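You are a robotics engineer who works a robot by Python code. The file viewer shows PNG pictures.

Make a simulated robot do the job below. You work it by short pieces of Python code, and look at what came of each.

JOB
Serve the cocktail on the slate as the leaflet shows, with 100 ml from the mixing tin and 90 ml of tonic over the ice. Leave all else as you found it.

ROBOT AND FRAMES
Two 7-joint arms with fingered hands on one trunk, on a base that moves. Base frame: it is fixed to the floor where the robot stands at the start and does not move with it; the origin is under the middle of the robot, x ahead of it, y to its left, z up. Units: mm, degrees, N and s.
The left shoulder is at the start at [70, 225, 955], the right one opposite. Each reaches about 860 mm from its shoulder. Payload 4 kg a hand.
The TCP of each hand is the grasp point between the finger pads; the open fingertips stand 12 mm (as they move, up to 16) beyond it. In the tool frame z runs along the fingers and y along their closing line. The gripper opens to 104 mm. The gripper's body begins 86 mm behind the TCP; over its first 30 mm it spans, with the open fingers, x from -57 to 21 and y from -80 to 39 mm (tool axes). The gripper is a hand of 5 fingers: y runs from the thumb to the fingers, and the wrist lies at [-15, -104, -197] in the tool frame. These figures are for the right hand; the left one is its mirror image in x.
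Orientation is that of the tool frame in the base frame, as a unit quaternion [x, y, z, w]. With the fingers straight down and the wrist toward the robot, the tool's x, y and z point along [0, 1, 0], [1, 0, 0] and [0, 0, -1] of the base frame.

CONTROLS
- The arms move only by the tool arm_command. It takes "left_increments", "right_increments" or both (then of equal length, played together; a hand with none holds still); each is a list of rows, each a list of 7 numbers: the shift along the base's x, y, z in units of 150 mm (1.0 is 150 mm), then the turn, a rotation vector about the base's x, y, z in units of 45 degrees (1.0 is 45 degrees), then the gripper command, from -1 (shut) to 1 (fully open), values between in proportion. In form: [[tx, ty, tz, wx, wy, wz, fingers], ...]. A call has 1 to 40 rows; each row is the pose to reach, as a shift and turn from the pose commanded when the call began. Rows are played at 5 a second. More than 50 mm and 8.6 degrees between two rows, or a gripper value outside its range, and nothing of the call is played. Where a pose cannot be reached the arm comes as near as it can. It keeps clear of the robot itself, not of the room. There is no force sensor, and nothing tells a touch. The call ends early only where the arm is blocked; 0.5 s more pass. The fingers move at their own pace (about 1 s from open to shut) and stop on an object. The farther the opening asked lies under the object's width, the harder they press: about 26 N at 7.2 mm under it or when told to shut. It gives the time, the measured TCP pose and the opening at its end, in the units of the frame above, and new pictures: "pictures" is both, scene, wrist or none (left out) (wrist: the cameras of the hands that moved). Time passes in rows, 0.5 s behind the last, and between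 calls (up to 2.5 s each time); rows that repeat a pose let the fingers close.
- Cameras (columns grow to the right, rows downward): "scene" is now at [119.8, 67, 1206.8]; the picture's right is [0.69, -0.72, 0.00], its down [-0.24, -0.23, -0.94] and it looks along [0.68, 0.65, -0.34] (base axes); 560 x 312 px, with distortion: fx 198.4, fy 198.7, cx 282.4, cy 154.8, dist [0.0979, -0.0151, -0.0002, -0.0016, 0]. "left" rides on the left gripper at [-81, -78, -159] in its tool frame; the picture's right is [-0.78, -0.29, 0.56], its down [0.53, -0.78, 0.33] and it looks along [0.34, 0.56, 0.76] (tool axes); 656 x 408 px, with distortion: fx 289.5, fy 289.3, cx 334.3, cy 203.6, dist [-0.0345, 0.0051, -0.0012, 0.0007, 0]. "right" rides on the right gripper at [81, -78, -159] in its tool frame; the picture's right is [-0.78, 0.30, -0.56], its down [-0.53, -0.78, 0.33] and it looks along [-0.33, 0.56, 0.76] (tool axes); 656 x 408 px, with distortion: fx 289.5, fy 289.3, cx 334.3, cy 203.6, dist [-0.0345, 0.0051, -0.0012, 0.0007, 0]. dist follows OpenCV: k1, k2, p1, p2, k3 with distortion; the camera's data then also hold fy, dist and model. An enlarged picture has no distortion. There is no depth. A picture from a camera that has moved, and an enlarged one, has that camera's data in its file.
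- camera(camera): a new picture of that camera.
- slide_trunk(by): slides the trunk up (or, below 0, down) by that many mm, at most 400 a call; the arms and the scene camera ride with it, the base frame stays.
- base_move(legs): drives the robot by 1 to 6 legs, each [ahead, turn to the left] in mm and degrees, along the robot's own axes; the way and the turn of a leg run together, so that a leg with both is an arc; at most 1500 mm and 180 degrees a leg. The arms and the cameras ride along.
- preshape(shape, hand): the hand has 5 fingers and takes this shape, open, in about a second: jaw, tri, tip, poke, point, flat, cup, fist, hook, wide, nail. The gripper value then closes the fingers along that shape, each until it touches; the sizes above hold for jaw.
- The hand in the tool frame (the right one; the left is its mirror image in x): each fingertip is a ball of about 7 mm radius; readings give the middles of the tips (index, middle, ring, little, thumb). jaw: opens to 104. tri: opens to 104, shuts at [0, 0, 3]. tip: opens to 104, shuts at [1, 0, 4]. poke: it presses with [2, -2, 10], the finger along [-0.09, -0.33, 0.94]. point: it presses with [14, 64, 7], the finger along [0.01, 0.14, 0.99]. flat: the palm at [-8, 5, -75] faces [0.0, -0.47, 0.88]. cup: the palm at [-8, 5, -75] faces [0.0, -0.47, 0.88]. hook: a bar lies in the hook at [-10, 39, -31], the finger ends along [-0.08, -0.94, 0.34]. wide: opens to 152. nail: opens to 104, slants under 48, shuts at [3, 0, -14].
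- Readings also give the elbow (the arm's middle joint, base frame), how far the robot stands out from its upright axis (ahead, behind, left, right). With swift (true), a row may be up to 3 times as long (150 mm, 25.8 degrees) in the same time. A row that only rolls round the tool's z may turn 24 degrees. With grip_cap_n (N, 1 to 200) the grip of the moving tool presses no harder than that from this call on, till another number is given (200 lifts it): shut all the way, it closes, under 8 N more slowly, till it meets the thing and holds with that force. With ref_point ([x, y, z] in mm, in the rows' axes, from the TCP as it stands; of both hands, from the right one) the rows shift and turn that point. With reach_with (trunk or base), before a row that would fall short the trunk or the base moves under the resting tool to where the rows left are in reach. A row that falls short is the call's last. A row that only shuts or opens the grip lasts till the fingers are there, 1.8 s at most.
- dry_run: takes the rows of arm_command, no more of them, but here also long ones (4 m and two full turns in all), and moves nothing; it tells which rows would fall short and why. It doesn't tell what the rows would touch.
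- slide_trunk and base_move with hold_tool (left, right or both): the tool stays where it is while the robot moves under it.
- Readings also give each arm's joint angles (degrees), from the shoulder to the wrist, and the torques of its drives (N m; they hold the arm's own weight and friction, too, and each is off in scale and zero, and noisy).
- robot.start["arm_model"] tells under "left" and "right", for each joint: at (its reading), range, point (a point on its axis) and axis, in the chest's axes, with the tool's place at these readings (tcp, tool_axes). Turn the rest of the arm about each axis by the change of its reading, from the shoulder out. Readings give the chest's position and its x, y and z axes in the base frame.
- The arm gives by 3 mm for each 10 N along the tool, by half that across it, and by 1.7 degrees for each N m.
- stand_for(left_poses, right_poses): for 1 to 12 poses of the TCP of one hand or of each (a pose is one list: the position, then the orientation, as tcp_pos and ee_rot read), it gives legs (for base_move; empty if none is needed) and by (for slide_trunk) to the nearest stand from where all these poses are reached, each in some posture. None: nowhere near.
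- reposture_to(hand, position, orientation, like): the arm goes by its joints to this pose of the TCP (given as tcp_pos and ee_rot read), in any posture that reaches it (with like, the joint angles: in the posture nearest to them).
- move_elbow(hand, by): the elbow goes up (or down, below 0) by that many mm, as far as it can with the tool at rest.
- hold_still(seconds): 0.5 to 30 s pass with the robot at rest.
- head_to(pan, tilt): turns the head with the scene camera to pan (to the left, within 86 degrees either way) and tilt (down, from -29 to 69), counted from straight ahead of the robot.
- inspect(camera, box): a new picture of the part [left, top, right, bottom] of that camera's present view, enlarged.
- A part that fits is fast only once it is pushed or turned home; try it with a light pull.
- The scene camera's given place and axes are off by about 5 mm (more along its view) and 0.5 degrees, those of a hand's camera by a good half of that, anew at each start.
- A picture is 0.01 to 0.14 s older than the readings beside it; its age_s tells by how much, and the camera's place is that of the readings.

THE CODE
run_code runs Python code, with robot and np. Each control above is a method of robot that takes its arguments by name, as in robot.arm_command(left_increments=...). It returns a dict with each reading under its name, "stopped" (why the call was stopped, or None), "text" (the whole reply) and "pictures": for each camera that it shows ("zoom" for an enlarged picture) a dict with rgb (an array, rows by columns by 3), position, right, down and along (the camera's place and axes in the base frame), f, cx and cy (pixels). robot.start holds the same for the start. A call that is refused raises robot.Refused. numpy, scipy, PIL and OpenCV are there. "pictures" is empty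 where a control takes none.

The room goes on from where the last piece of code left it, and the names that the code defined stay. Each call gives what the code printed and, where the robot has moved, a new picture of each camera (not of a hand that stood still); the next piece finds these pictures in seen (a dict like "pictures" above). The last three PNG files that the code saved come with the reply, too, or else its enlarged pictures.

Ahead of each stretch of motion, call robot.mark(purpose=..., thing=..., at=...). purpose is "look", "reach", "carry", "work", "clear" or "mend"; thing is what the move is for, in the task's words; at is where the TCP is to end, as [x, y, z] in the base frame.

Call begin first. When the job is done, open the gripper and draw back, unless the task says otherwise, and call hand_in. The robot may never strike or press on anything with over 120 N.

Request:
begin()

```text
The code runs in /workdir/runs/start0.
time_s: 0.0
left_tcp_pos: [350.0, 411.8, 1067.3]
left_ee_rot: [0.707, 0.707, 0.001, 0.001]
left_gripper_width: 103.8
left_shape: jaw
left_fingertips: [[-6.0, 58.1, 3.8], [11.3, 57.9, 4.6], [27.9, 60.0, 0.2], [43.2, 57.9, -18.6], [-0.9, -59.0, 1.9]]
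left_joint angles: [34.2, 119.1, 7.3, 108.2, 118.7, -84.6, 19.5]
left_joint torques: [2.23, 10.07, 6.05, -4.03, -0.04, 0.6, -0.06]
left_elbow: [-4.8, 511.0, 1098.4]
right_tcp_pos: [437.3, 48.8, 1027.6]
right_ee_rot: [0.707, 0.707, 0.0, 0.0]
right_gripper_width: 103.5
right_shape: jaw
right_fingertips: [[5.3, 58.8, 3.2], [-10.9, 59.0, 3.9], [-28.0, 59.2, 0.6], [-42.8, 57.6, -19.9], [0.6, -59.7, 1.7]]
right_joint angles: [123.4, 10.2, -76.1, 96.2, -92.1, 103.5, -94.7]
right_joint torques: [14.33, 1.71, 6.29, -1.84, -0.76, -0.05, 0.1]
right_elbow: [343.6, -267.2, 1138.7]
trunk travel left (down, up): [-450.0, 490.0]
robot x, y, heading: [2.7, 2.3, -0.1]
stands out: [514.0, 270.0, 589.0, 325.0]
chest position: [0.4, 0.2, 955.0]
chest axes: [[1.0, 0.0, -0.0001], [0.0, 1.0, -0.0002], [0.0001, 0.0002, 1.0]]
head pan, tilt: [43.8, 19.8]
at 0 s; pictures: scene, right, left
```

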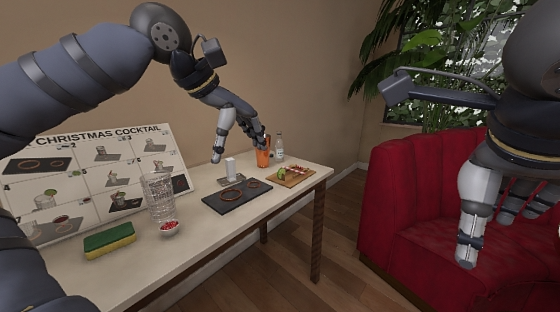

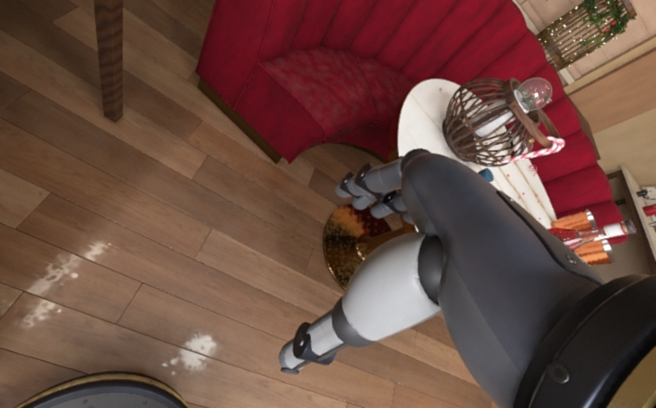

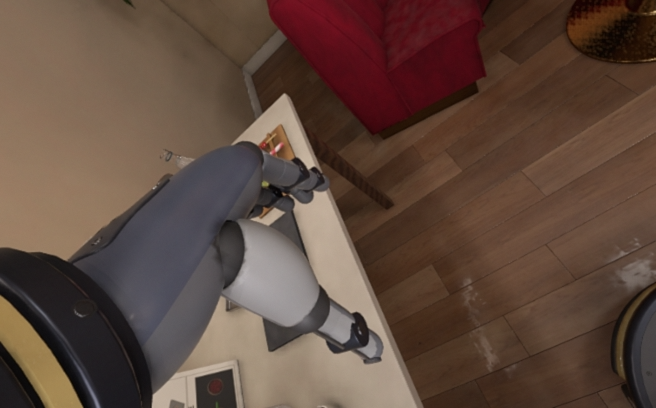

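```python
from PIL import Image
import cv2
print(robot.start.keys())
for k,v in robot.start.items():
    if k not in('pictures','text'): print(k,v)
def save(p,name):
    Image.fromarray(p['rgb'].astype(np.uint8)).save(name)
for i,b in enumerate([[0,115,200,260],[190,120,330,220],[60,160,200,280]]):
    r=robot.inspect(camera='scene',box=b)
    p=r['pictures']['zoom']; print({k:v for k,v in p.items() if k!='rgb'}, p['rgb'].shape)
    save(p,f'z{i}.png')
```

```text
dict_keys(['stopped', 'text', 'time_s', 'left_tcp_pos', 'left_ee_rot', 'left_gripper_width', 'left_shape', 'left_fingertips', 'left_joint angles', 'left_joint torques', 'left_elbow', 'right_tcp_pos', 'right_ee_rot', 'right_gripper_width', 'right_shape', 'right_fingertips', 'right_joint angles', 'right_joint torques', 'right_elbow', 'trunk travel left (down, up)', 'robot x, y, heading', 'stands out', 'chest position', 'chest axes', 'head pan, tilt', 'pictures', 'arm_model'])
stopped None
time_s 0.0
left_tcp_pos [350.0, 411.8, 1067.3]
left_ee_rot [0.707, 0.707, 0.001, 0.001]
left_gripper_width 103.8
left_shape jaw
left_fingertips [[-6.0, 58.1, 3.8], [11.3, 57.9, 4.6], [27.9, 60.0, 0.2], [43.2, 57.9, -18.6], [-0.9, -59.0, 1.9]]
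left_joint angles [34.2, 119.1, 7.3, 108.2, 118.7, -84.6, 19.5]
left_joint torques [2.23, 10.07, 6.05, -4.03, -0.04, 0.6, -0.06]
left_elbow [-4.8, 511.0, 1098.4]
right_tcp_pos [437.3, 48.8, 1027.6]
right_ee_rot [0.707, 0.707, 0.0, 0.0]
right_gripper_width 103.5
right_shape jaw
right_fingertips [[5.3, 58.8, 3.2], [-10.9, 59.0, 3.9], [-28.0, 59.2, 0.6], [-42.8, 57.6, -19.9], [0.6, -59.7, 1.7]]
right_joint angles [123.4, 10.2, -76.1, 96.2, -92.1, 103.5, -94.7]
right_joint torques [14.33, 1.71, 6.29, -1.84, -0.76, -0.05, 0.1]
right_elbow [343.6, -267.2, 1138.7]
trunk travel left (down, up) [-450.0, 490.0]
robot x, y, heading [2.7, 2.3, -0.1]
stands out [514.0, 270.0, 589.0, 325.0]
chest position [0.4, 0.2, 955.0]
chest axes [[1.0, 0.0, -0.0001], [0.0, 1.0, -0.0002], [0.0001, 0.0002, 1.0]]
head pan, tilt [43.8, 19.8]
arm_model {'left': {'at': [34.15, 119.05, 7.31, 108.2, 118.74, -84.65, 19.47], 'range': [[-66.0, 170.0], [-23.0, 147.0], [-147.0, 147.0], [2.0, 144.0], [-164.0, 164.0], [-115.0, 115.0], [-172.0, 172.0]], 'point': [[69.9, 154.8, 0.1], [69.9, 224.8, 0.1], [42.9, 311.4, 39.9], [-4.9, 512.0, 145.8], [74.6, 495.3, 206.1], [244.4, 425.4, 309.6], [277.5, 425.5, 265.7]], 'axis': [[0.0, -1.0, -0.0002], [0.8275, -0.0001, 0.5615], [0.2726, -0.8741, -0.402], [0.5921, 0.4818, -0.646], [-0.8056, 0.3318, -0.4909], [-0.2653, -0.9428, -0.2019], [-0.6026, -0.0013, 0.798]], 'slides': [False, False, False, False, False, False, False], 'tcp': [349.0, 410.7, 112.5], 'tool_axes': [[-0.0008, 1.0, 0.0011], [1.0, 0.0008, 0.001], [0.001, 0.0011, -1.0]]}, 'right': {'at': [123.42, 10.23, -76.1, 96.21, -92.14, 103.55, -94.71], 'range': [[-66.0, 170.0], [-23.0, 147.0], [-147.0, 147.0], [2.0, 144.0], [-164.0, 164.0], [-115.0, 115.0], [-172.0, 172.0]], 'point': [[69.9, -155.2, 0.0], [69.9, -225.2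, 0.0], [151.2, -242.8, 53.7], [341.2, -264.7, 184.8], [349.8, -170.1, 219.6], [333.6, 34.1, 269.2], [366.7, 34.1, 225.3]], 'axis': [[0.0, -1.0, -0.0002], [0.5509, 0.0002, -0.8346], [0.8213, -0.1777, 0.5421], [-0.5703, -0.2366, 0.7866], [-0.0773, 0.9688, 0.2353], [-0.7959, 0.0822, -0.5999], [0.6019, 0.0002, -0.7986]], 'slides': [False, False, False, False, False, False, False], 'tcp': [438.0, 49.2, 72.0], 'tool_axes': [[0.0, 1.0, 0.0002], [1.0, 0.0, 0.0001], [0.0001, 0.0002, -1.0]]}}
{'position': array([ 119.8,   67. , 1206.8]), 'right': array([ 6.917e-01, -7.221e-01,  1.000e-04]), 'down': array([-0.2447, -0.2345, -0.9408]), 'along': array([ 0.6794,  0.6508, -0.3389]), 'f': 442.0, 'cx': 600.3, 'cy': 86.5, 'age_s': 0.085} (312, 560, 3)
{'position': array([ 119.8,   67. , 1206.8]), 'right': array([ 6.917e-01, -7.221e-01,  1.000e-04]), 'down': array([-0.2447, -0.2345, -0.9408]), 'along': array([ 0.6794,  0.6508, -0.3389]), 'f': 624.9, 'cx': 347.5, 'cy': 108.9, 'age_s': 0.085} (312, 560, 3)
{'position': array([ 119.8,   67. , 1206.8]), 'right': array([ 6.917e-01, -7.221e-01,  1.000e-04]), 'down': array([-0.2447, -0.2345, -0.9408]), 'along': array([ 0.6794,  0.6508, -0.3389]), 'f': 540.4, 'cx': 664.3, 'cy': -13.2, 'age_s': 0.085} (312, 560, 3)
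at 0 s; pictures: z0.png, z1.png, z2.png
```

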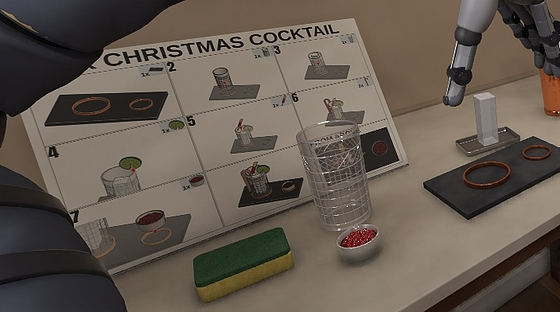

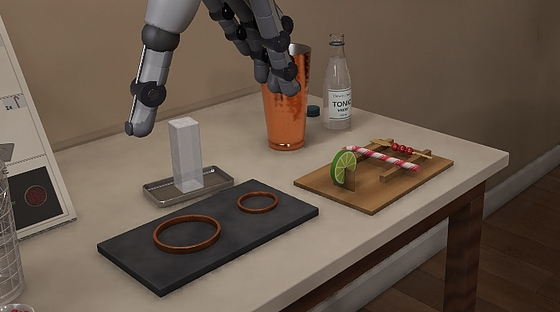

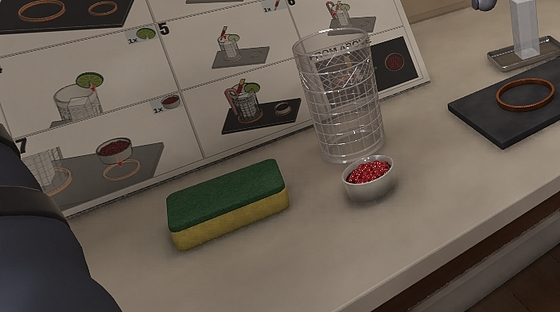

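```python
def zoom(cam,b):
    return robot.inspect(camera=cam,box=b)['pictures']['zoom']
def mosaic(ps,cols,name,scale=1):
    ims=[p['rgb'].astype(np.uint8) if isinstance(p,dict) else p for p in ps]
    while len(ims)%cols: ims.append(np.zeros_like(ims[0]))
    im=np.vstack([np.hstack(ims[i:i+cols]) for i in range(0,len(ims),cols)])
    if scale!=1: im=cv2.resize(im,None,fx=scale,fy=scale,interpolation=cv2.INTER_CUBIC)
    Image.fromarray(im).save(name)
mosaic([zoom('scene',b) for b in [[0,140,90,190],[70,130,160,180],[110,122,190,172],[0,170,90,220]]],2,'z0.png',1.5)
mosaic([zoom('scene',b) for b in [[70,155,160,205],[115,150,200,200],[10,200,100,250],[80,180,170,230]]],2,'z1.png',1.5)
```

```text
at 0 s; pictures: z0.png, z1.png
```

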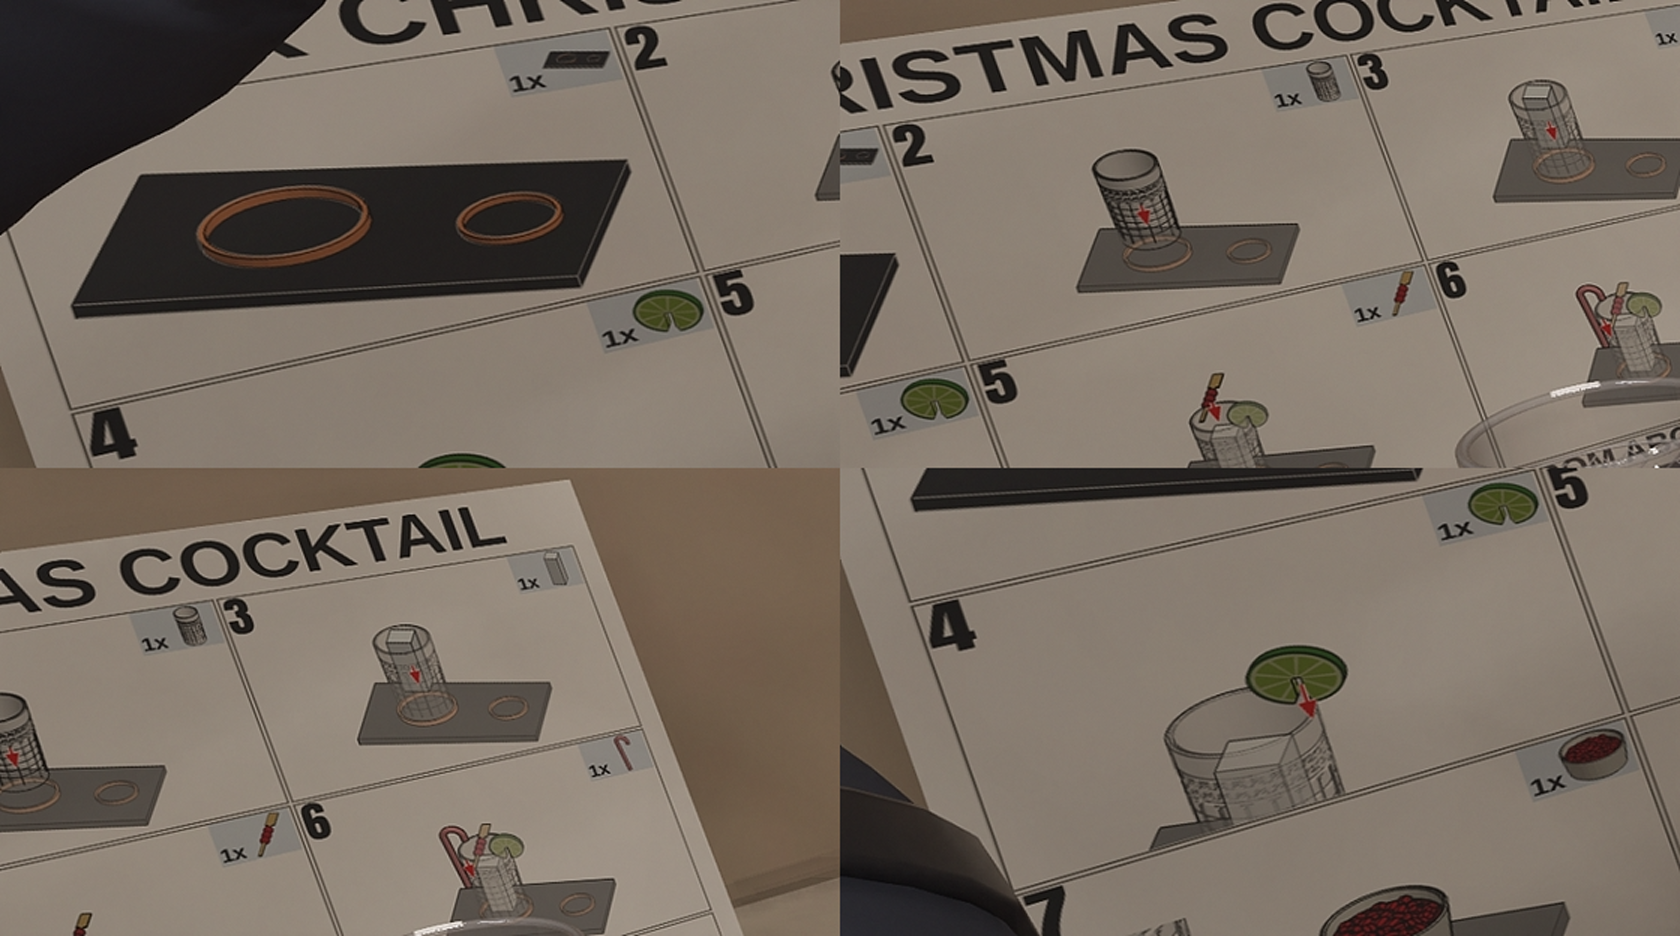

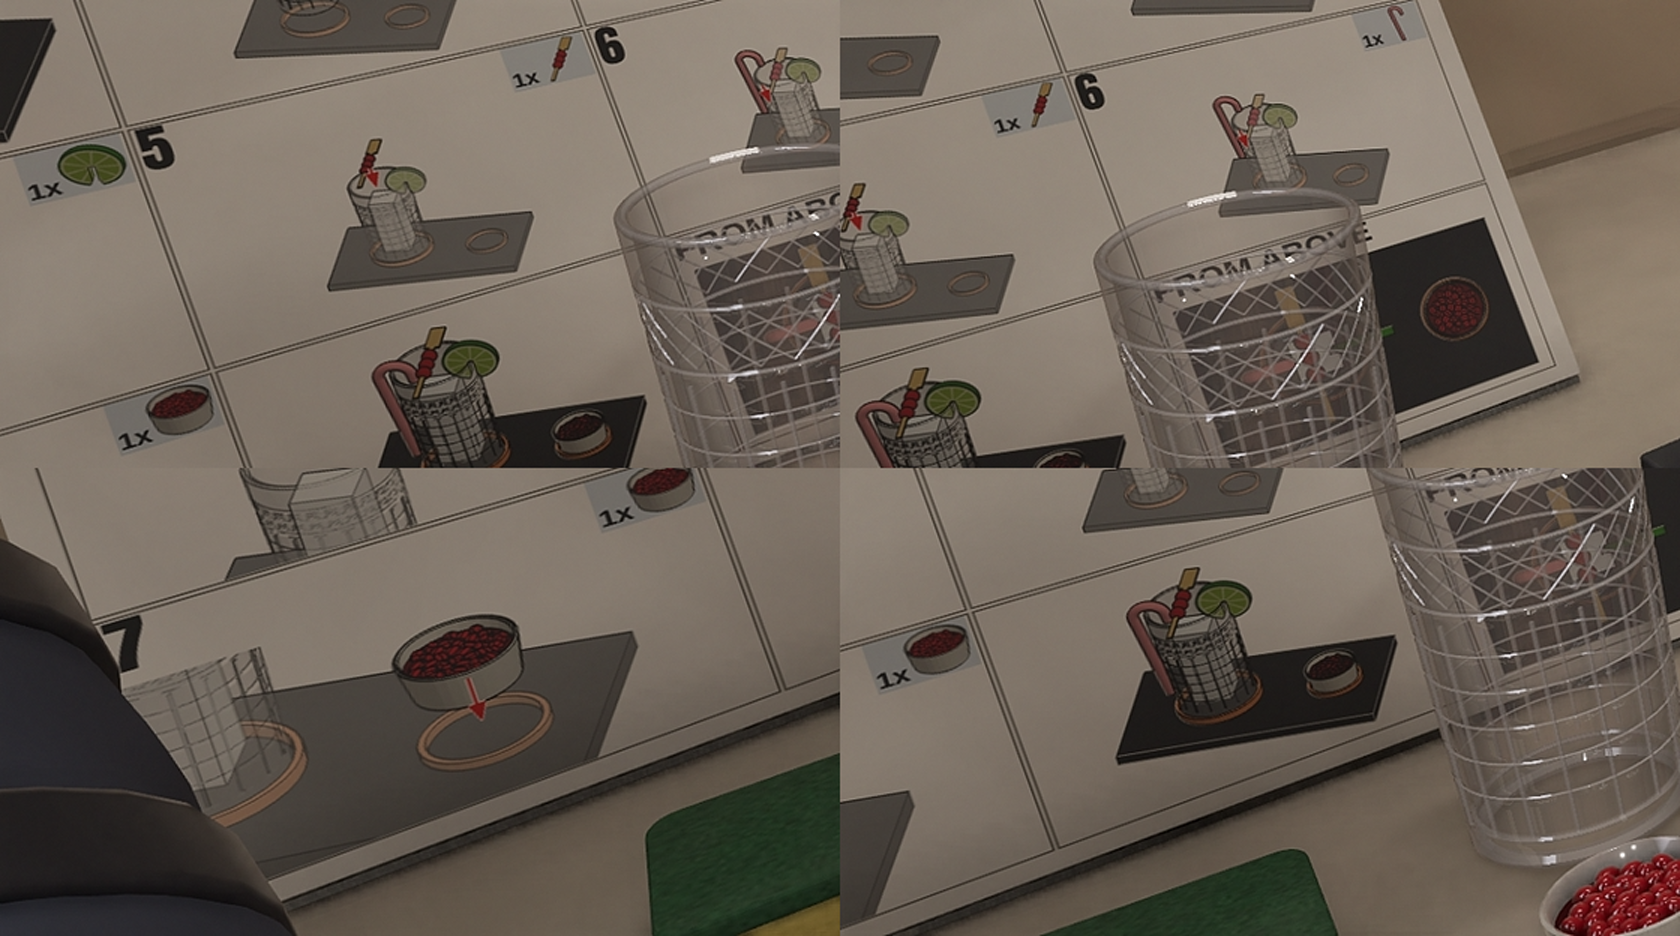

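```python
mosaic([zoom('scene',b) for b in [[102,187,142,213],[140,170,195,200],[92,165,132,190],[140,155,180,178]]],2,'z0.png',1.5)
mosaic([zoom('scene',b) for b in [[262,158,322,191],[245,130,305,170],[200,150,270,195],[200,170,280,215]]],2,'z1.png',1.5)
```

```text
at 0 s; pictures: z0.png, z1.png
```

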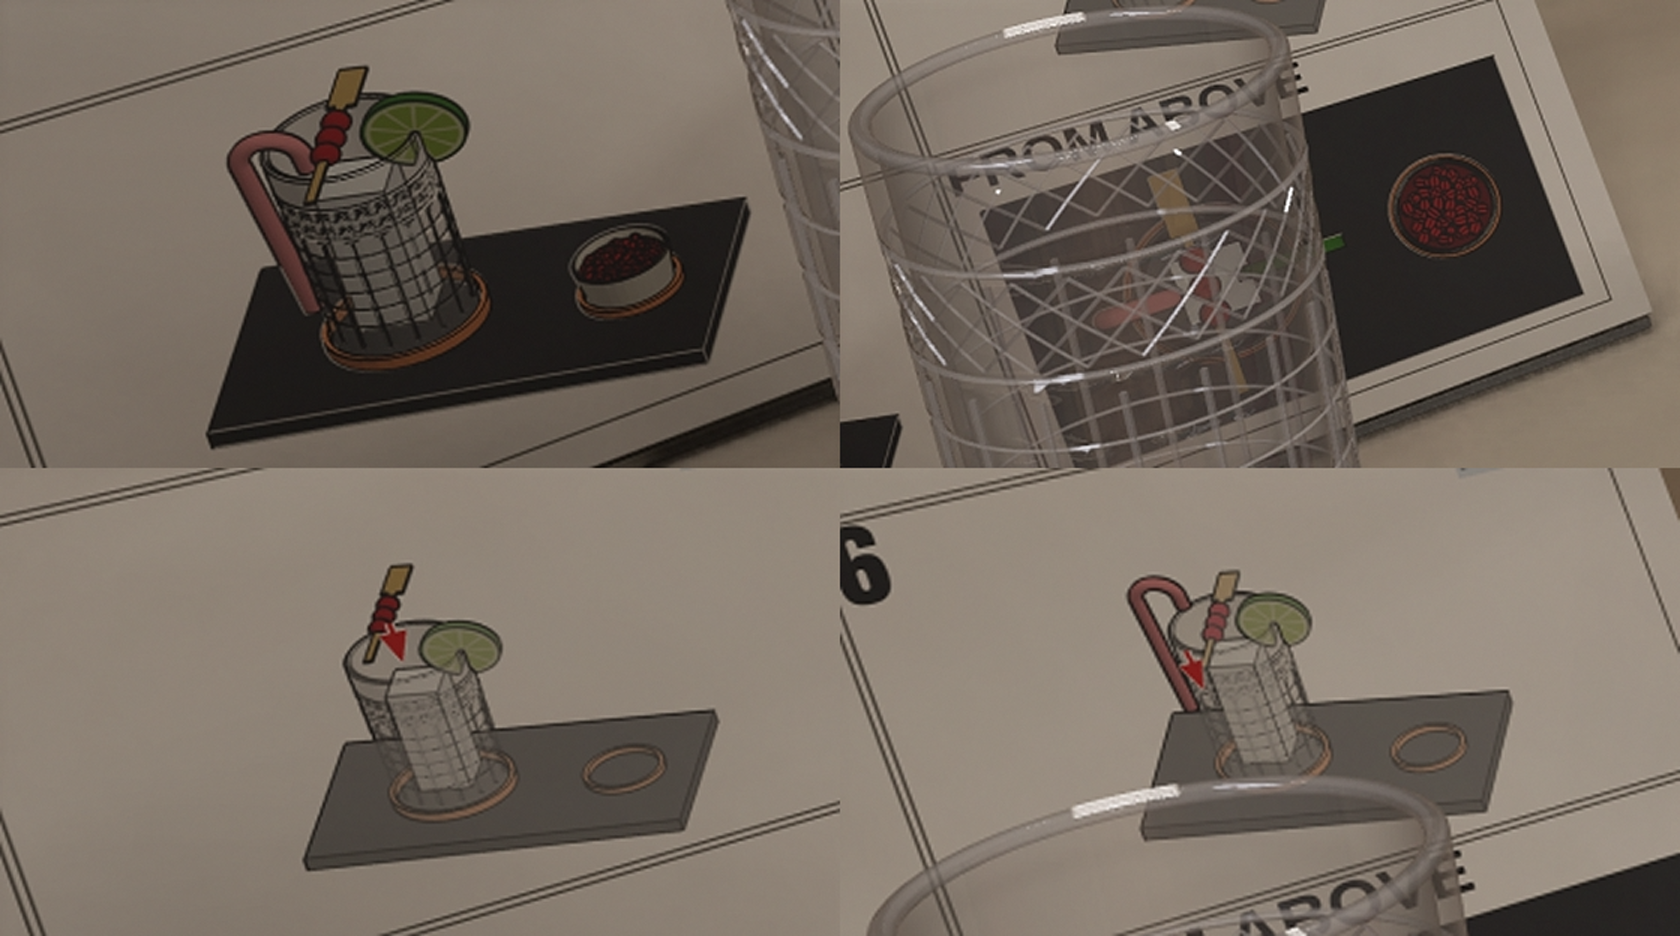

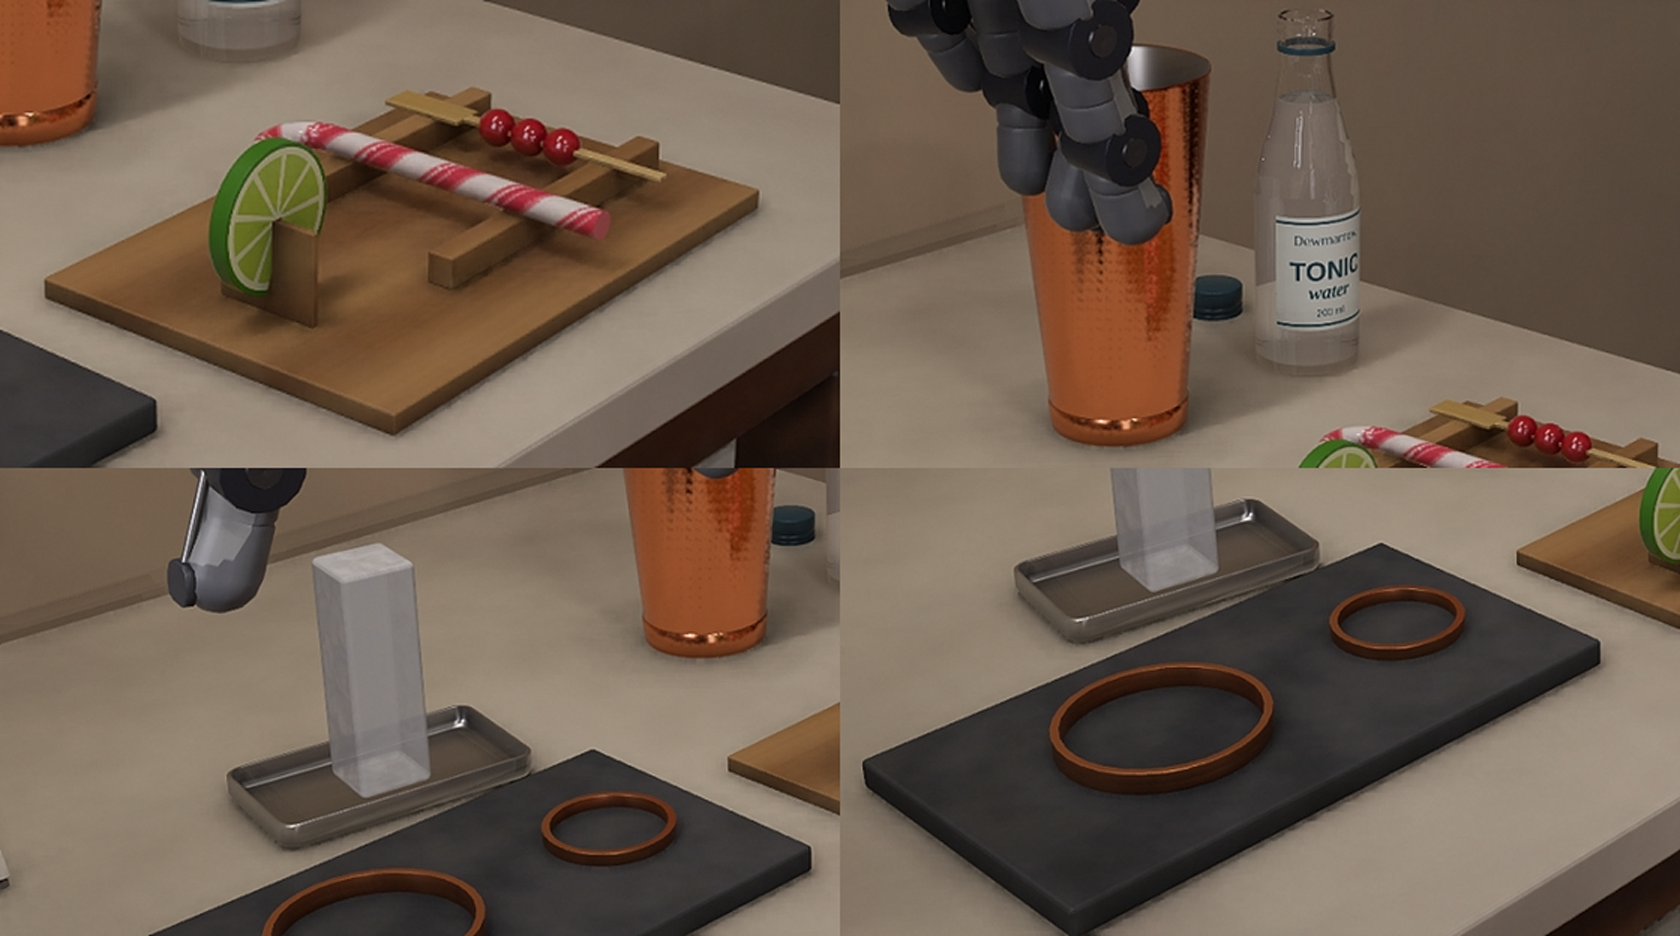

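```python
from scipy.spatial.transform import Rotation as Rot
np.set_printoptions(precision=1,suppress=True,linewidth=160)
def ray(p,u,v):
    if 'dist' in p and p['dist'] is not None:
        K=np.array([[p['f'],0,p['cx']],[0,p.get('fy',p['f']),p['cy']],[0,0,1]])
        x,y=cv2.undistortPoints(np.array([[[u,v]]],float),K,np.array(p['dist'],float))[0,0]
    else:
        x=(u-p['cx'])/p['f']; y=(v-p['cy'])/p['f']
    d=np.array(p['right'])*x+np.array(p['down'])*y+np.array(p['along'])
    return np.array(p['position'],float),d/np.linalg.norm(d)
def onz(p,u,v,z):
    o,d=ray(p,u,v); return o+d*(z-o[2])/d[2]
def tri(*obs):
    A=np.zeros((3,3));b=np.zeros(3);rs=[]
    for p,u,v in obs:
        o,d=ray(p,u,v);M=np.eye(3)-np.outer(d,d);A+=M;b+=M@o;rs.append((o,M))
    X=np.linalg.solve(A,b)
    return X,[round(float(np.linalg.norm(M@(X-o))),1) for o,M in rs]
def proj(p,X):
    X=np.atleast_2d(np.array(X,float))-np.array(p['position'])
    c=np.stack([X@np.array(p['right']),X@np.array(p['down']),X@np.array(p['along'])],1)
    if 'dist' in p and p['dist'] is not None:
        K=np.array([[p['f'],0,p['cx']],[0,p.get('fy',p['f']),p['cy']],[0,0,1]])
        uv=cv2.projectPoints(c,np.zeros(3),np.zeros(3),K,np.array(p['dist'],float))[0][:,0]
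    else:
        uv=np.stack([c[:,0]/c[:,2]*p['f']+p['cx'],c[:,1]/c[:,2]*p['f']+p['cy']],1)
    return uv
def show(p,name,scale=2,grid=50,pts=None,lines=None,gain=1.0):
    im=np.clip(p['rgb'].astype(float)*gain,0,255).astype(np.uint8)
    im=cv2.resize(im,None,fx=scale,fy=scale,interpolation=cv2.INTER_CUBIC)
    H,W=p['rgb'].shape[:2]
    S=lambda a:int(round((a+0.5)*scale-0.5))
    if grid:
        for x in range(0,W,grid):
            cv2.line(im,(S(x),0),(S(x),8),(255,255,0),1); cv2.putText(im,str(x),(S(x)+2,20),0,0.4,(255,255,0),1)
            for y in range(0,H,grid): cv2.circle(im,(S(x),S(y)),1,(0,255,255),-1)
        for y in range(0,H,grid):
            cv2.line(im,(0,S(y)),(8,S(y)),(255,255,0),1); cv2.putText(im,str(y),(10,S(y)+4),0,0.4,(255,255,0),1)
    if pts is not None:
        for u,v in proj(p,pts): 
            if abs(u)<5000 and abs(v)<5000: cv2.circle(im,(S(u),S(v)),2,(0,255,0),-1)
    if lines is not None:
        for L in lines:
            uv=proj(p,L); q=np.array([[int(np.clip(((u+0.5)*scale-0.5)*16,-1e6,1e6)),int(np.clip(((v+0.5)*scale-0.5)*16,-1e6,1e6))] for u,v in uv],np.int32)
            cv2.polylines(im,[q],False,(0,255,0),1,cv2.LINE_AA,4)
    if name: Image.fromarray(im).save(name)
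    return im
S0=robot.start['pictures']['scene'];L0=robot.start['pictures']['left']
print({k:v for k,v in S0.items() if k!='rgb'})
zl=zoom('left',[200,80,400,220]); show(zl,'z0.png')
zl2=zoom('left',[160,270,400,408]); show(zl2,'z1.png')
zs=zoom('scene',[190,125,345,220]); show(zs,'z2.png')
```

```text
{'position': array([ 119.8,   67. , 1206.8]), 'right': array([ 0.7, -0.7,  0. ]), 'down': array([-0.2, -0.2, -0.9]), 'along': array([ 0.7,  0.7, -0.3]), 'f': 198.4, 'cx': 282.4, 'cy': 154.8, 'fy': 198.7, 'dist': array([ 0.1, -0. , -0. , -0. ,  0. ]), 'model': 'radial', 'age_s': 0.085}
at 0 s; pictures: z0.png, z1.png, z2.png
```

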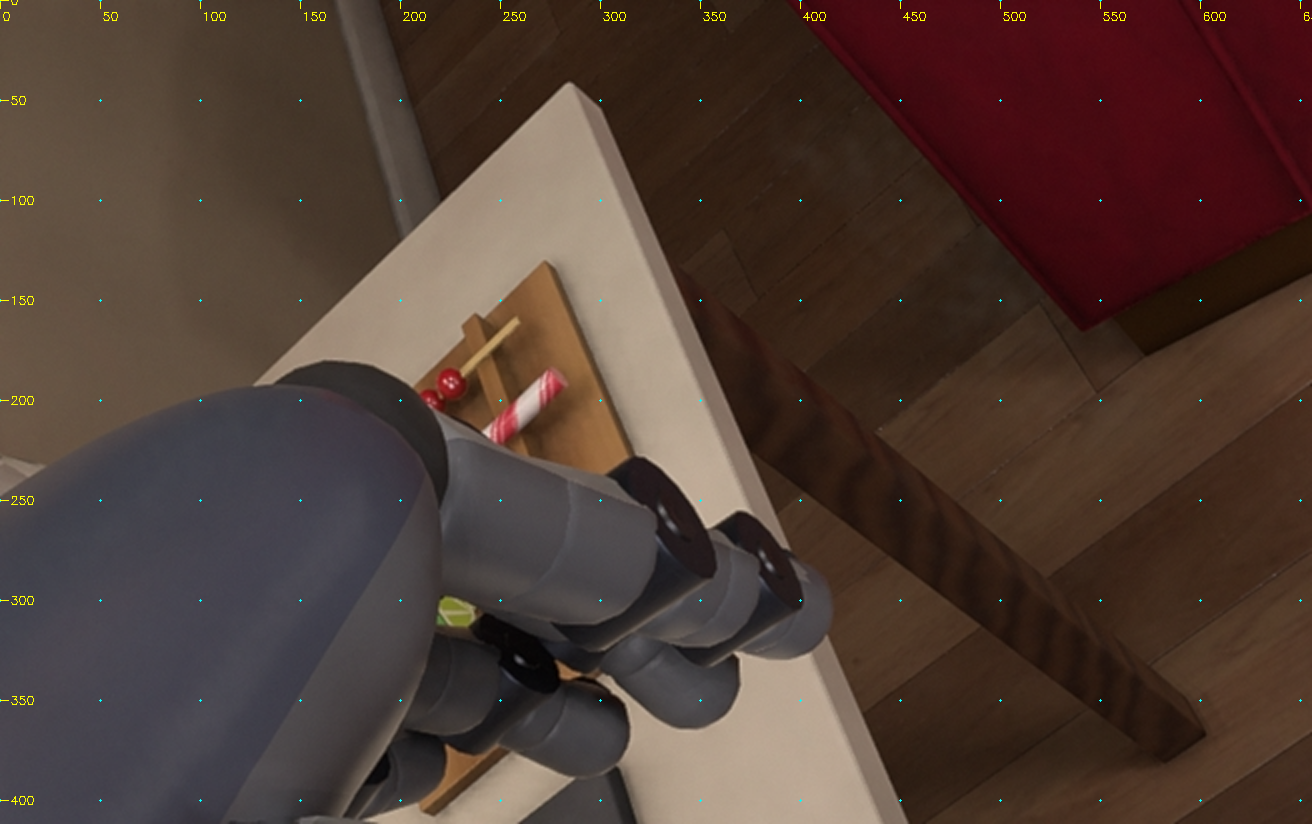

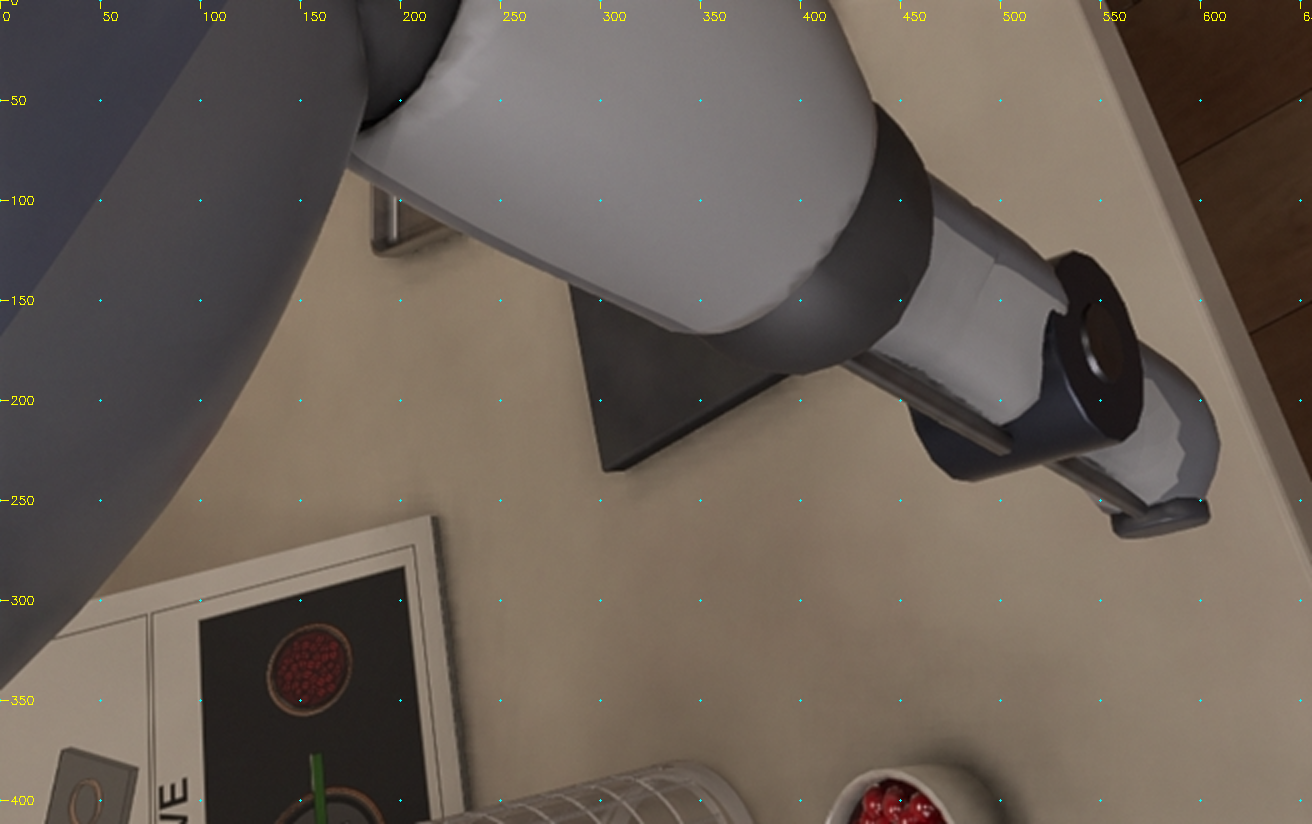

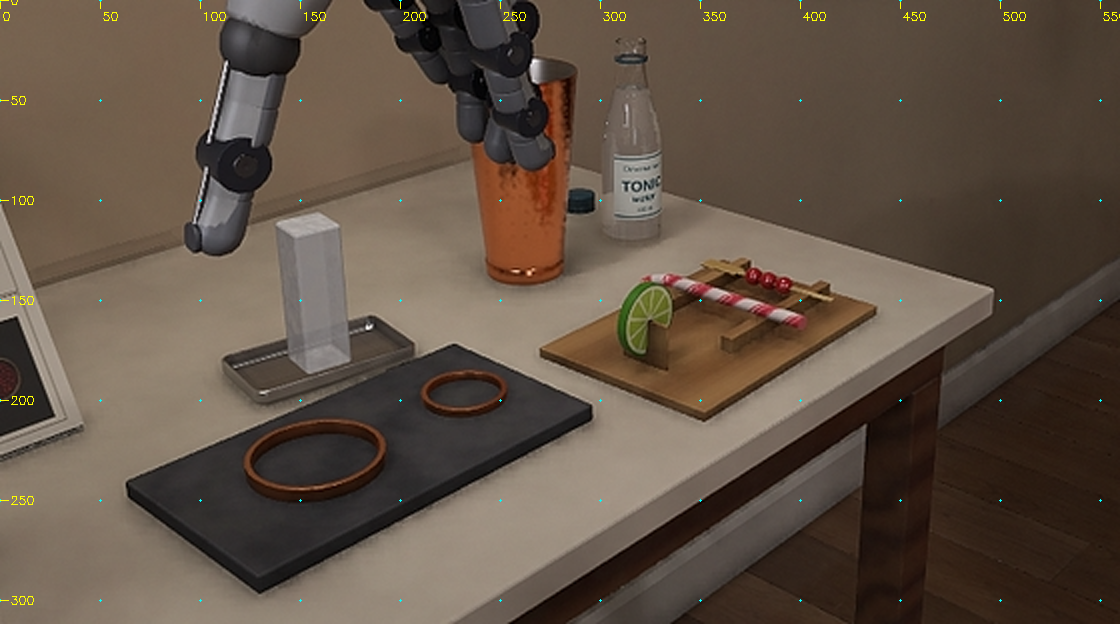

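```python
print('table corner',tri((zl,284.5,41),(zs,496.5,144)))
print('board corner',tri((zl,272.5,130),(zs,438.5,152)))
print('slate corner',tri((zl2,302,235),(zs,63.5,241)))
print('pick tip',tri((zl,259,160),(zs,416,149.5)))
print('leaflet corner',tri((zl2,216,258),(zs,41,212)))
for n,(u,v) in dict(tc=(333.5,170),edge=(120,312),glass=(165,220),dish=(170,234),sponge=(110,250),tin=(263,166),bottle=(280,160),ice=(232,181),ring=(231,195),ring2=(253,185),lime=(281,180),leaf=(193,191),leaf2=(40,252),leg=(315,281)).items():
    print(n,[onz(S0,u,v,z) for z in (760,800)])
print(onz(S0,315,281,0))
```

```text
table corner (array([1046.4,  559.1,  763.8]), [2.7, 2.7])
board corner (array([932.1, 597.7, 773.6]), [1.7, 1.7])
slate corner (array([394.3, 768.6, 778.7]), [1.5, 1.5])
pick tip (array([893.6, 614. , 785.4]), [1.7, 1.7])
leaflet corner (array([410.2, 867.3, 772.8]), [1.3, 1.3])
tc [array([1032. ,  554.7,  760. ]), array([950.4, 511.1, 800. ])]
edge [array([112.7, 513.7, 760. ]), array([113.4, 473.7, 800. ])]
glass [array([266.8, 760.7, 760. ]), array([253.7, 698.6, 800. ])]
dish [array([254.1, 676.3, 760. ]), array([242.1, 621.8, 800. ])]
sponge [array([126.8, 732.1, 760. ]), array([126.2, 672.6, 800. ])]
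tin [array([801.8, 874.4, 760. ]), array([740.7, 802.1, 800. ])]
bottle [array([936.7, 870.1, 760. ]), array([863.6, 798.2, 800. ])]
ice [array([577.6, 842.6, 760. ]), array([536.6, 773.2, 800. ])]
ring [array([503.9, 735.5, 760. ]), array([469.5, 675.6, 800. ])]
ring2 [array([621.5, 737.1, 760. ]), array([576.6, 677.1, 800. ])]
lime [array([747.6, 677.8, 760. ]), array([691.4, 623.1, 800. ])]
leaf [array([412. , 884.5, 760. ]), array([385.8, 811.3, 800. ])]
leaf2 [array([  8.4, 861.7, 760. ]), array([ 18.4, 790.5, 800. ])]
leg [array([431.8, 258.3, 760. ]), array([403.9, 241.2, 800. ])]
[962.6 583.7   0. ]
at 0 s; pictures: none, as the robot has not moved
```

```python
import time
def big(cam,box,mag=6):
    """stitched pinhole picture of the box (pixels of the raw picture)"""
    W,H=(560,312) if cam=='scene' else (656,408)
    tw,th=W/mag,H/mag
    l,t,r,b=box
    nx=max(1,int(np.ceil((r-l)/(tw*0.85)-0.18)));ny=max(1,int(np.ceil((b-t)/(th*0.85)-0.18)))
    xs=np.linspace(l,r-tw,nx) if nx>1 else [(l+r-tw)/2]; ys=np.linspace(t,b-th,ny) if ny>1 else [(t+b-th)/2]
    ps=[]
    for y in ys:
        for x in xs:
            x=min(max(x,0),W-tw);y=min(max(y,0),H-th)
            ps.append(zoom(cam,[float(x),float(y),float(x+tw),float(y+th)]))
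    f=np.mean([p['f'] for p in ps])
    x0=min(-p['cx']/p['f'] for p in ps);x1=max((W-1-p['cx'])/p['f'] for p in ps)
    y0=min(-p['cy']/p['f'] for p in ps);y1=max((H-1-p['cy'])/p['f'] for p in ps)
    w,h=int((x1-x0)*f)+1,int((y1-y0)*f)+1
    cx,cy=-x0*f,-y0*f
    acc=np.zeros((h,w,3),np.float32);ws=np.zeros((h,w),np.float32)
    wy=np.minimum(np.arange(H)+1,H-np.arange(H))[:,None];wx=np.minimum(np.arange(W)+1,W-np.arange(W))[None]
    wt=np.minimum(np.minimum(wx,wy),30).astype(np.float32)**2
    for p in ps:
        s=f/p['f'];M=np.array([[s,0,cx-s*p['cx']],[0,s,cy-s*p['cy']]])
        w_=cv2.warpAffine(wt,M,(w,h));acc+=cv2.warpAffine(p['rgb'].astype(np.float32),M,(w,h),flags=cv2.INTER_CUBIC,borderMode=cv2.BORDER_REPLICATE)*w_[...,None];ws+=w_
    out={k:ps[0][k] for k in('position','right','down','along')}
    out.update(rgb=np.clip(acc/np.maximum(ws,1e-6)[...,None],0,255).astype(np.uint8),f=f,cx=cx,cy=cy,cam=cam)
    return out
def crop(p,l,t,r,b):
    q=dict(p);q['rgb']=p['rgb'][t:b,l:r];q['cx']=p['cx']-l;q['cy']=p['cy']-t;return q
t=time.time()
A0=big('scene',[70,120,340,270]); print(A0['rgb'].shape,A0['f'],time.time()-t)
AL0=big('left',[150,80,420,408],4); print(AL0['rgb'].shape,time.time()-t)
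show(A0,'z0.png',1,100,gain=1.3)
AM=robot.start['arm_model']
def fk(side,q,full=False):
    m=AM[side];T=np.eye(4);pts=[];axs=[]
    for i in range(7):
        a=np.array(m['axis'][i]);a=a/np.linalg.norm(a);p=np.array(m['point'][i])
        pts.append(T[:3,:3]@p+T[:3,3]);axs.append(T[:3,:3]@a)
        R=Rot.from_rotvec(a*np.radians(q[i]-m['at'][i])).as_matrix()
        Ti=np.eye(4);Ti[:3,:3]=R;Ti[:3,3]=p-R@p;T=T@Ti
    P=T[:3,:3]@np.array(m['tcp'])+T[:3,3];R=T[:3,:3]@np.array(m['tool_axes']).T
    return (P,R,np.array(pts),np.array(axs)) if full else (P,R)
for s in('left','right'):
    P,R,pts,axs=fk(s,[0,0,0,0,0,0,0],True);print(s,P);print(np.round(R,2).tolist());print(pts);print(np.round(axs,2).tolist())
for n,(u,v) in dict(booth=(357,272),booth2=(400,305)).items(): print(n,onz(S0,u,v,0))
R0=robot.start['pictures']['right']
for uv in [(276,163),(200,82),(113,121),(100,373),(180,400),(30,390),(360,280)]: print(uv,onz(R0,*uv,0))
```

```text
(897, 1571, 3) 1209.9875 11.57590389251709
(1319, 1096, 3) 18.95250105857849
left [  34.9  210.  -860.2]
[[-0.0, 0.8, -0.6], [1.0, 0.0, 0.0], [0.0, -0.6, -0.8]]
[[  69.9  154.8    0.1]
 [  69.9  224.8    0.1]
 [  69.9  224.8  -99. ]
 [  90.   224.9 -329.9]
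 [  70.1  224.9 -429.1]
 [  70.1  225.  -639.9]
 [  70.1  225.  -694.9]]
[[0.0, -1.0, -0.0], [1.0, 0.0, 0.0], [-0.0, -0.0, 1.0], [-0.0, -1.0, -0.0], [-0.0, -0.0, 1.0], [0.0, -1.0, -0.0], [-0.0, -0.0, 1.0]]
right [  34.8 -209.8 -860.3]
[[-0.0, 0.8, -0.6], [1.0, 0.0, 0.0], [0.0, -0.6, -0.8]]
[[  69.9 -155.2    0. ]
 [  69.9 -225.2   -0. ]
 [  70.  -225.2  -99. ]
 [  90.  -225.1 -330. ]
 [  70.1 -225.1 -429.2]
 [  70.1 -225.  -640. ]
 [  70.2 -225.  -695. ]]
[[0.0, -1.0, -0.0], [-1.0, 0.0, -0.0], [0.0, 0.0, -1.0], [-0.0, -1.0, -0.0], [0.0, 0.0, -1.0], [0.0, -1.0, -0.0], [0.0, 0.0, -1.0]]
booth [1214.   421.3    0. ]
booth2 [1189.5  166.5    0. ]
(276, 163) [1230.8  -15.     0. ]
(200, 82) [1366.9  479.3    0. ]
(113, 121) [955.1 593.3   0. ]
(100, 373) [226.2 123.6   0. ]
(180, 400) [ 226.7 -127.2    0. ]
(30, 390) [141.9 248.8   0. ]
(360, 280) [ 921.4 -677.     0. ]
at 0 s; pictures: z0.png
```

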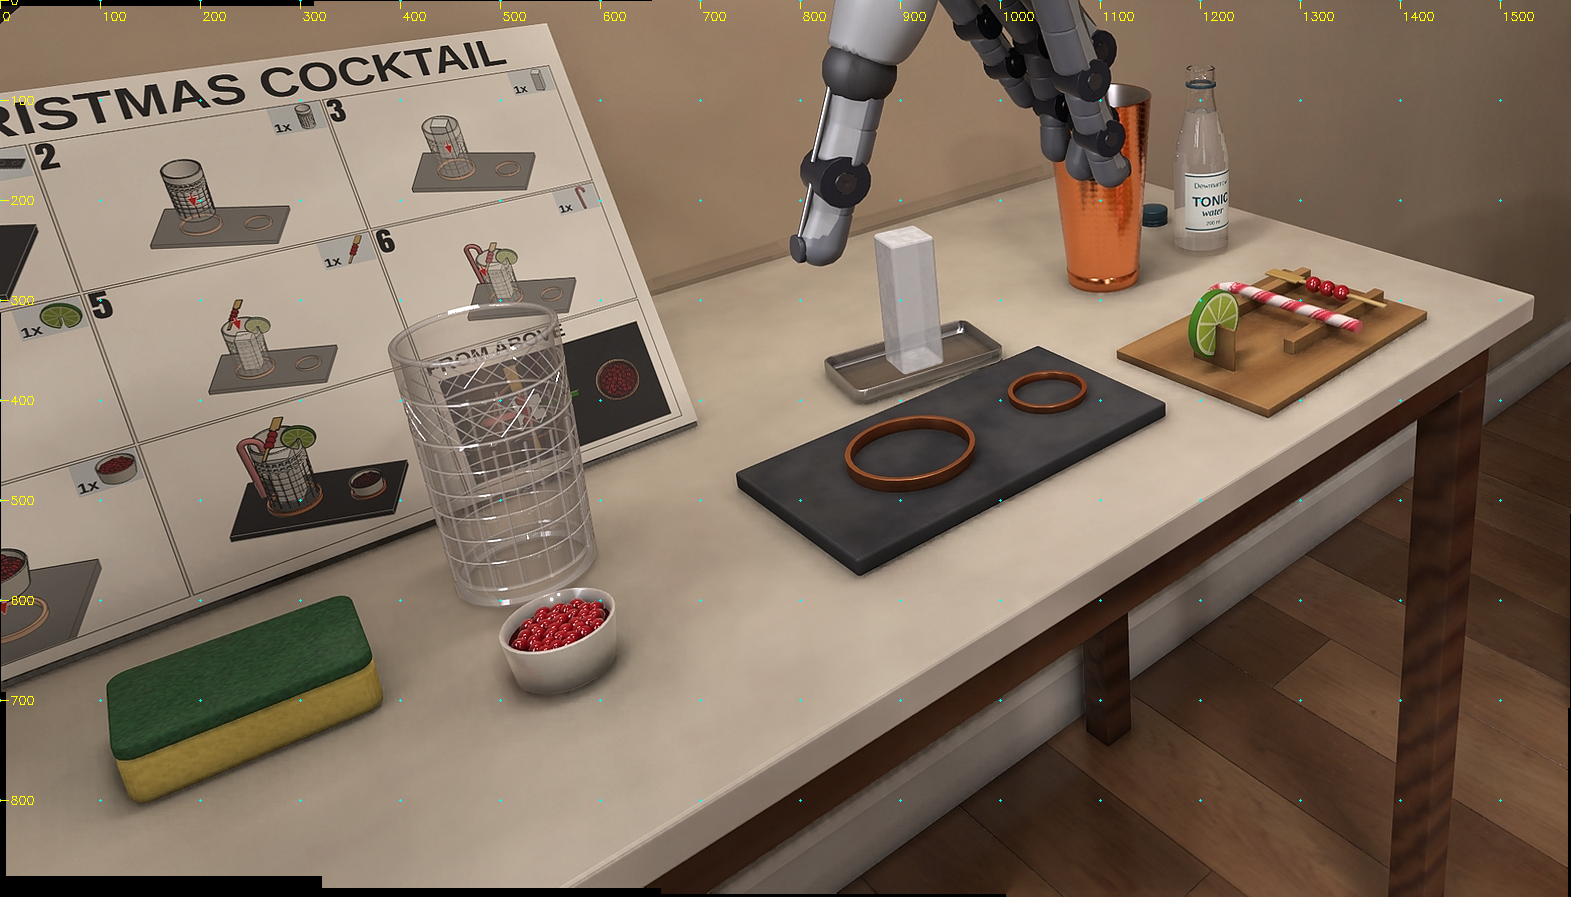

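```python
ST={}
def upd(r,pr=True):
    for k,v in r.items():
        if k not in('pictures','text'): ST[k]=v
    if pr:
        print('t',r.get('time_s'),'stopped',r.get('stopped'))
        for s in('left','right'):
            if s+'_tcp_pos' in r: print(' ',s,r[s+'_tcp_pos'],r[s+'_ee_rot'],'w',r[s+'_gripper_width'],'q',r[s+'_joint angles'],'el',r[s+'_elbow'])
        print('  base',r.get('robot x, y, heading'),'chest',r.get('chest position'),'head',r.get('head pan, tilt'))
    return r
upd(robot.start,False)
robot.mark(purpose='reach',thing='glass',at=[110,490,1217])
r=upd(robot.base_move(legs=[[385,0],[248,92.8]]))
B1=r['pictures']['scene']
r=upd(robot.slide_trunk(by=150))
r=upd(robot.head_to(pan=0,tilt=42))
print(r['text'])
```

```text
t 6.6 stopped None
  left [121.8, 498.5, 1067.4] [-0.015, 1.0, 0.001, -0.001] w 103.8 q [34.1, 119.0, 7.3, 108.1, 118.7, -84.6, 19.5] el [34.7, 141.6, 1101.4]
  right [481.8, 597.9, 1027.6] [-0.016, 1.0, 0.0, 0.0] w 103.5 q [123.4, 10.3, -76.1, 96.2, -92.2, 103.5, -94.7] el [798.8, 511.1, 1140.0]
  base [546.4, 164.8, 91.9] chest [543.6, 162.1, 955.8] head [43.8, 19.8]
t 9.0 stopped None
  left [121.7, 499.3, 1216.4] [-0.015, 1.0, 0.001, -0.001] w 103.8 q [33.7, 119.2, 7.7, 107.8, 118.9, -84.7, 19.3] el [34.6, 143.8, 1252.8]
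  right [480.4, 599.4, 1175.0] [-0.016, 1.0, 0.0, 0.0] w 103.5 q [123.5, 10.2, -76.1, 96.0, -92.0, 103.6, -94.9] el [797.0, 509.0, 1286.5]
  base [546.4, 164.8, 91.9] chest [544.0, 162.4, 1103.2] head [43.8, 19.8]
t 10.5 stopped None
  left [121.3, 498.6, 1217.5] [-0.015, 1.0, 0.001, -0.001] w 103.8 q [33.7, 119.3, 7.7, 107.7, 118.9, -84.7, 19.3] el [34.6, 143.8, 1252.8]
  right [480.4, 599.0, 1175.5] [-0.016, 1.0, 0.0, 0.0] w 103.5 q [123.6, 10.2, -76.1, 96.0, -92.0, 103.6, -94.9] el [799.4, 511.1, 1287.6]
  base [546.4, 164.8, 91.9] chest [544.1, 162.1, 1103.2] head [0.0, 42.1]
time_s: 10.5
left_tcp_pos: [121.3, 498.6, 1217.5]
left_ee_rot: [-0.015, 1.0, 0.001, -0.001]
left_gripper_width: 103.8
left_shape: jaw
left_fingertips: [[-6.0, 58.1, 3.8], [11.3, 57.9, 4.6], [27.9, 60.0, 0.2], [43.2, 57.9, -18.6], [-0.9, -59.0, 1.9]]
left_joint angles: [33.7, 119.3, 7.7, 107.7, 118.9, -84.7, 19.3]
left_joint torques: [1.84, 10.52, 5.99, -3.99, -0.05, 0.62, -0.05]
left_elbow: [34.6, 143.8, 1252.8]
right_tcp_pos: [480.4, 599.0, 1175.5]
right_ee_rot: [-0.016, 1.0, 0.0, 0.0]
right_gripper_width: 103.5
right_shape: jaw
right_fingertips: [[5.3, 58.8, 3.2], [-10.9, 59.0, 3.9], [-28.0, 59.2, 0.6], [-42.8, 57.6, -19.9], [0.6, -59.7, 1.7]]
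right_joint angles: [123.6, 10.2, -76.1, 96.0, -92.0, 103.6, -94.9]
right_joint torques: [14.09, 1.04, 5.84, -2.16, -0.81, -0.07, 0.18]
right_elbow: [799.4, 511.1, 1287.6]
trunk travel left (down, up): [-600.0, 340.0]
robot x, y, heading: [546.4, 164.8, 91.9]
stands out: [514.0, 270.0, 588.0, 325.0]
chest position: [544.1, 162.1, 1103.2]
chest axes: [[-0.0311, 0.9995, -0.0001], [-0.9995, -0.0311, -0.0002], [-0.0002, 0.0001, 1.0]]
head pan, tilt: [0.0, 42.1]
at 10 s; pictures: scene, right, left
```

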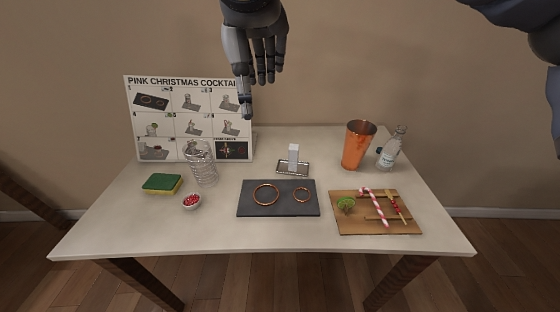

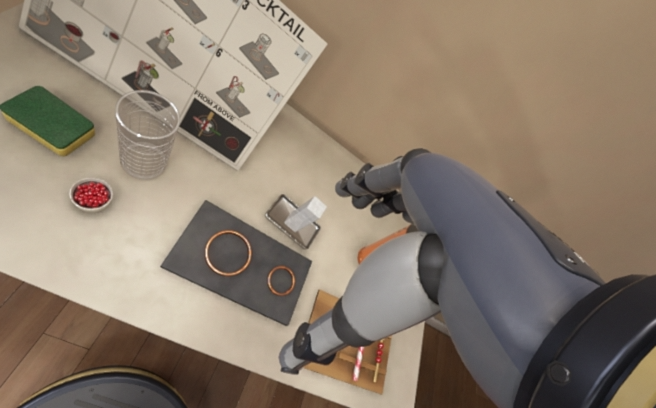

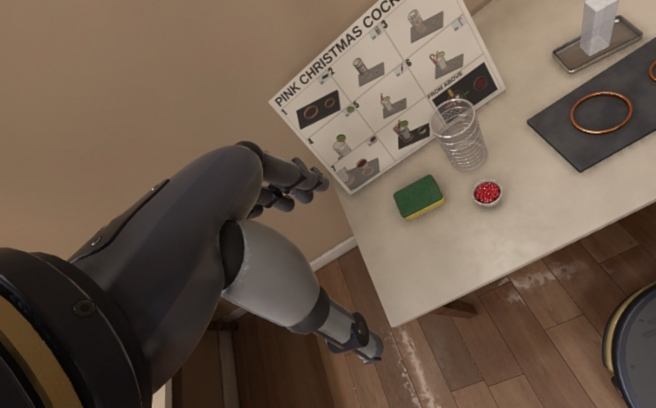

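```python
A1=big('scene',[165,115,430,245]); show(A1,'z0.png',1,100,gain=1.3)
AR1=big('right',[60,80,400,400],4); show(AR1,'z1.png',1,100)
AL1=big('left',[390,0,656,230],4); show(AL1,'z2.png',1,100,gain=1.3)
ST1=dict(ST)
for p in (A1,AR1,AL1): print(p['position'],p['f'],p['rgb'].shape)
```

```text
[ 539.5  298.2 1318.8] 1201.1083333333333 (777, 1568, 3)
[ 403.3  518.  1335.3] 1120.2333333333333 (1292, 1373, 3)
[ 205.2  422.8 1377.1] 1101.8666666666666 (919, 1068, 3)
at 10 s; pictures: z0.png, z1.png, z2.png
```

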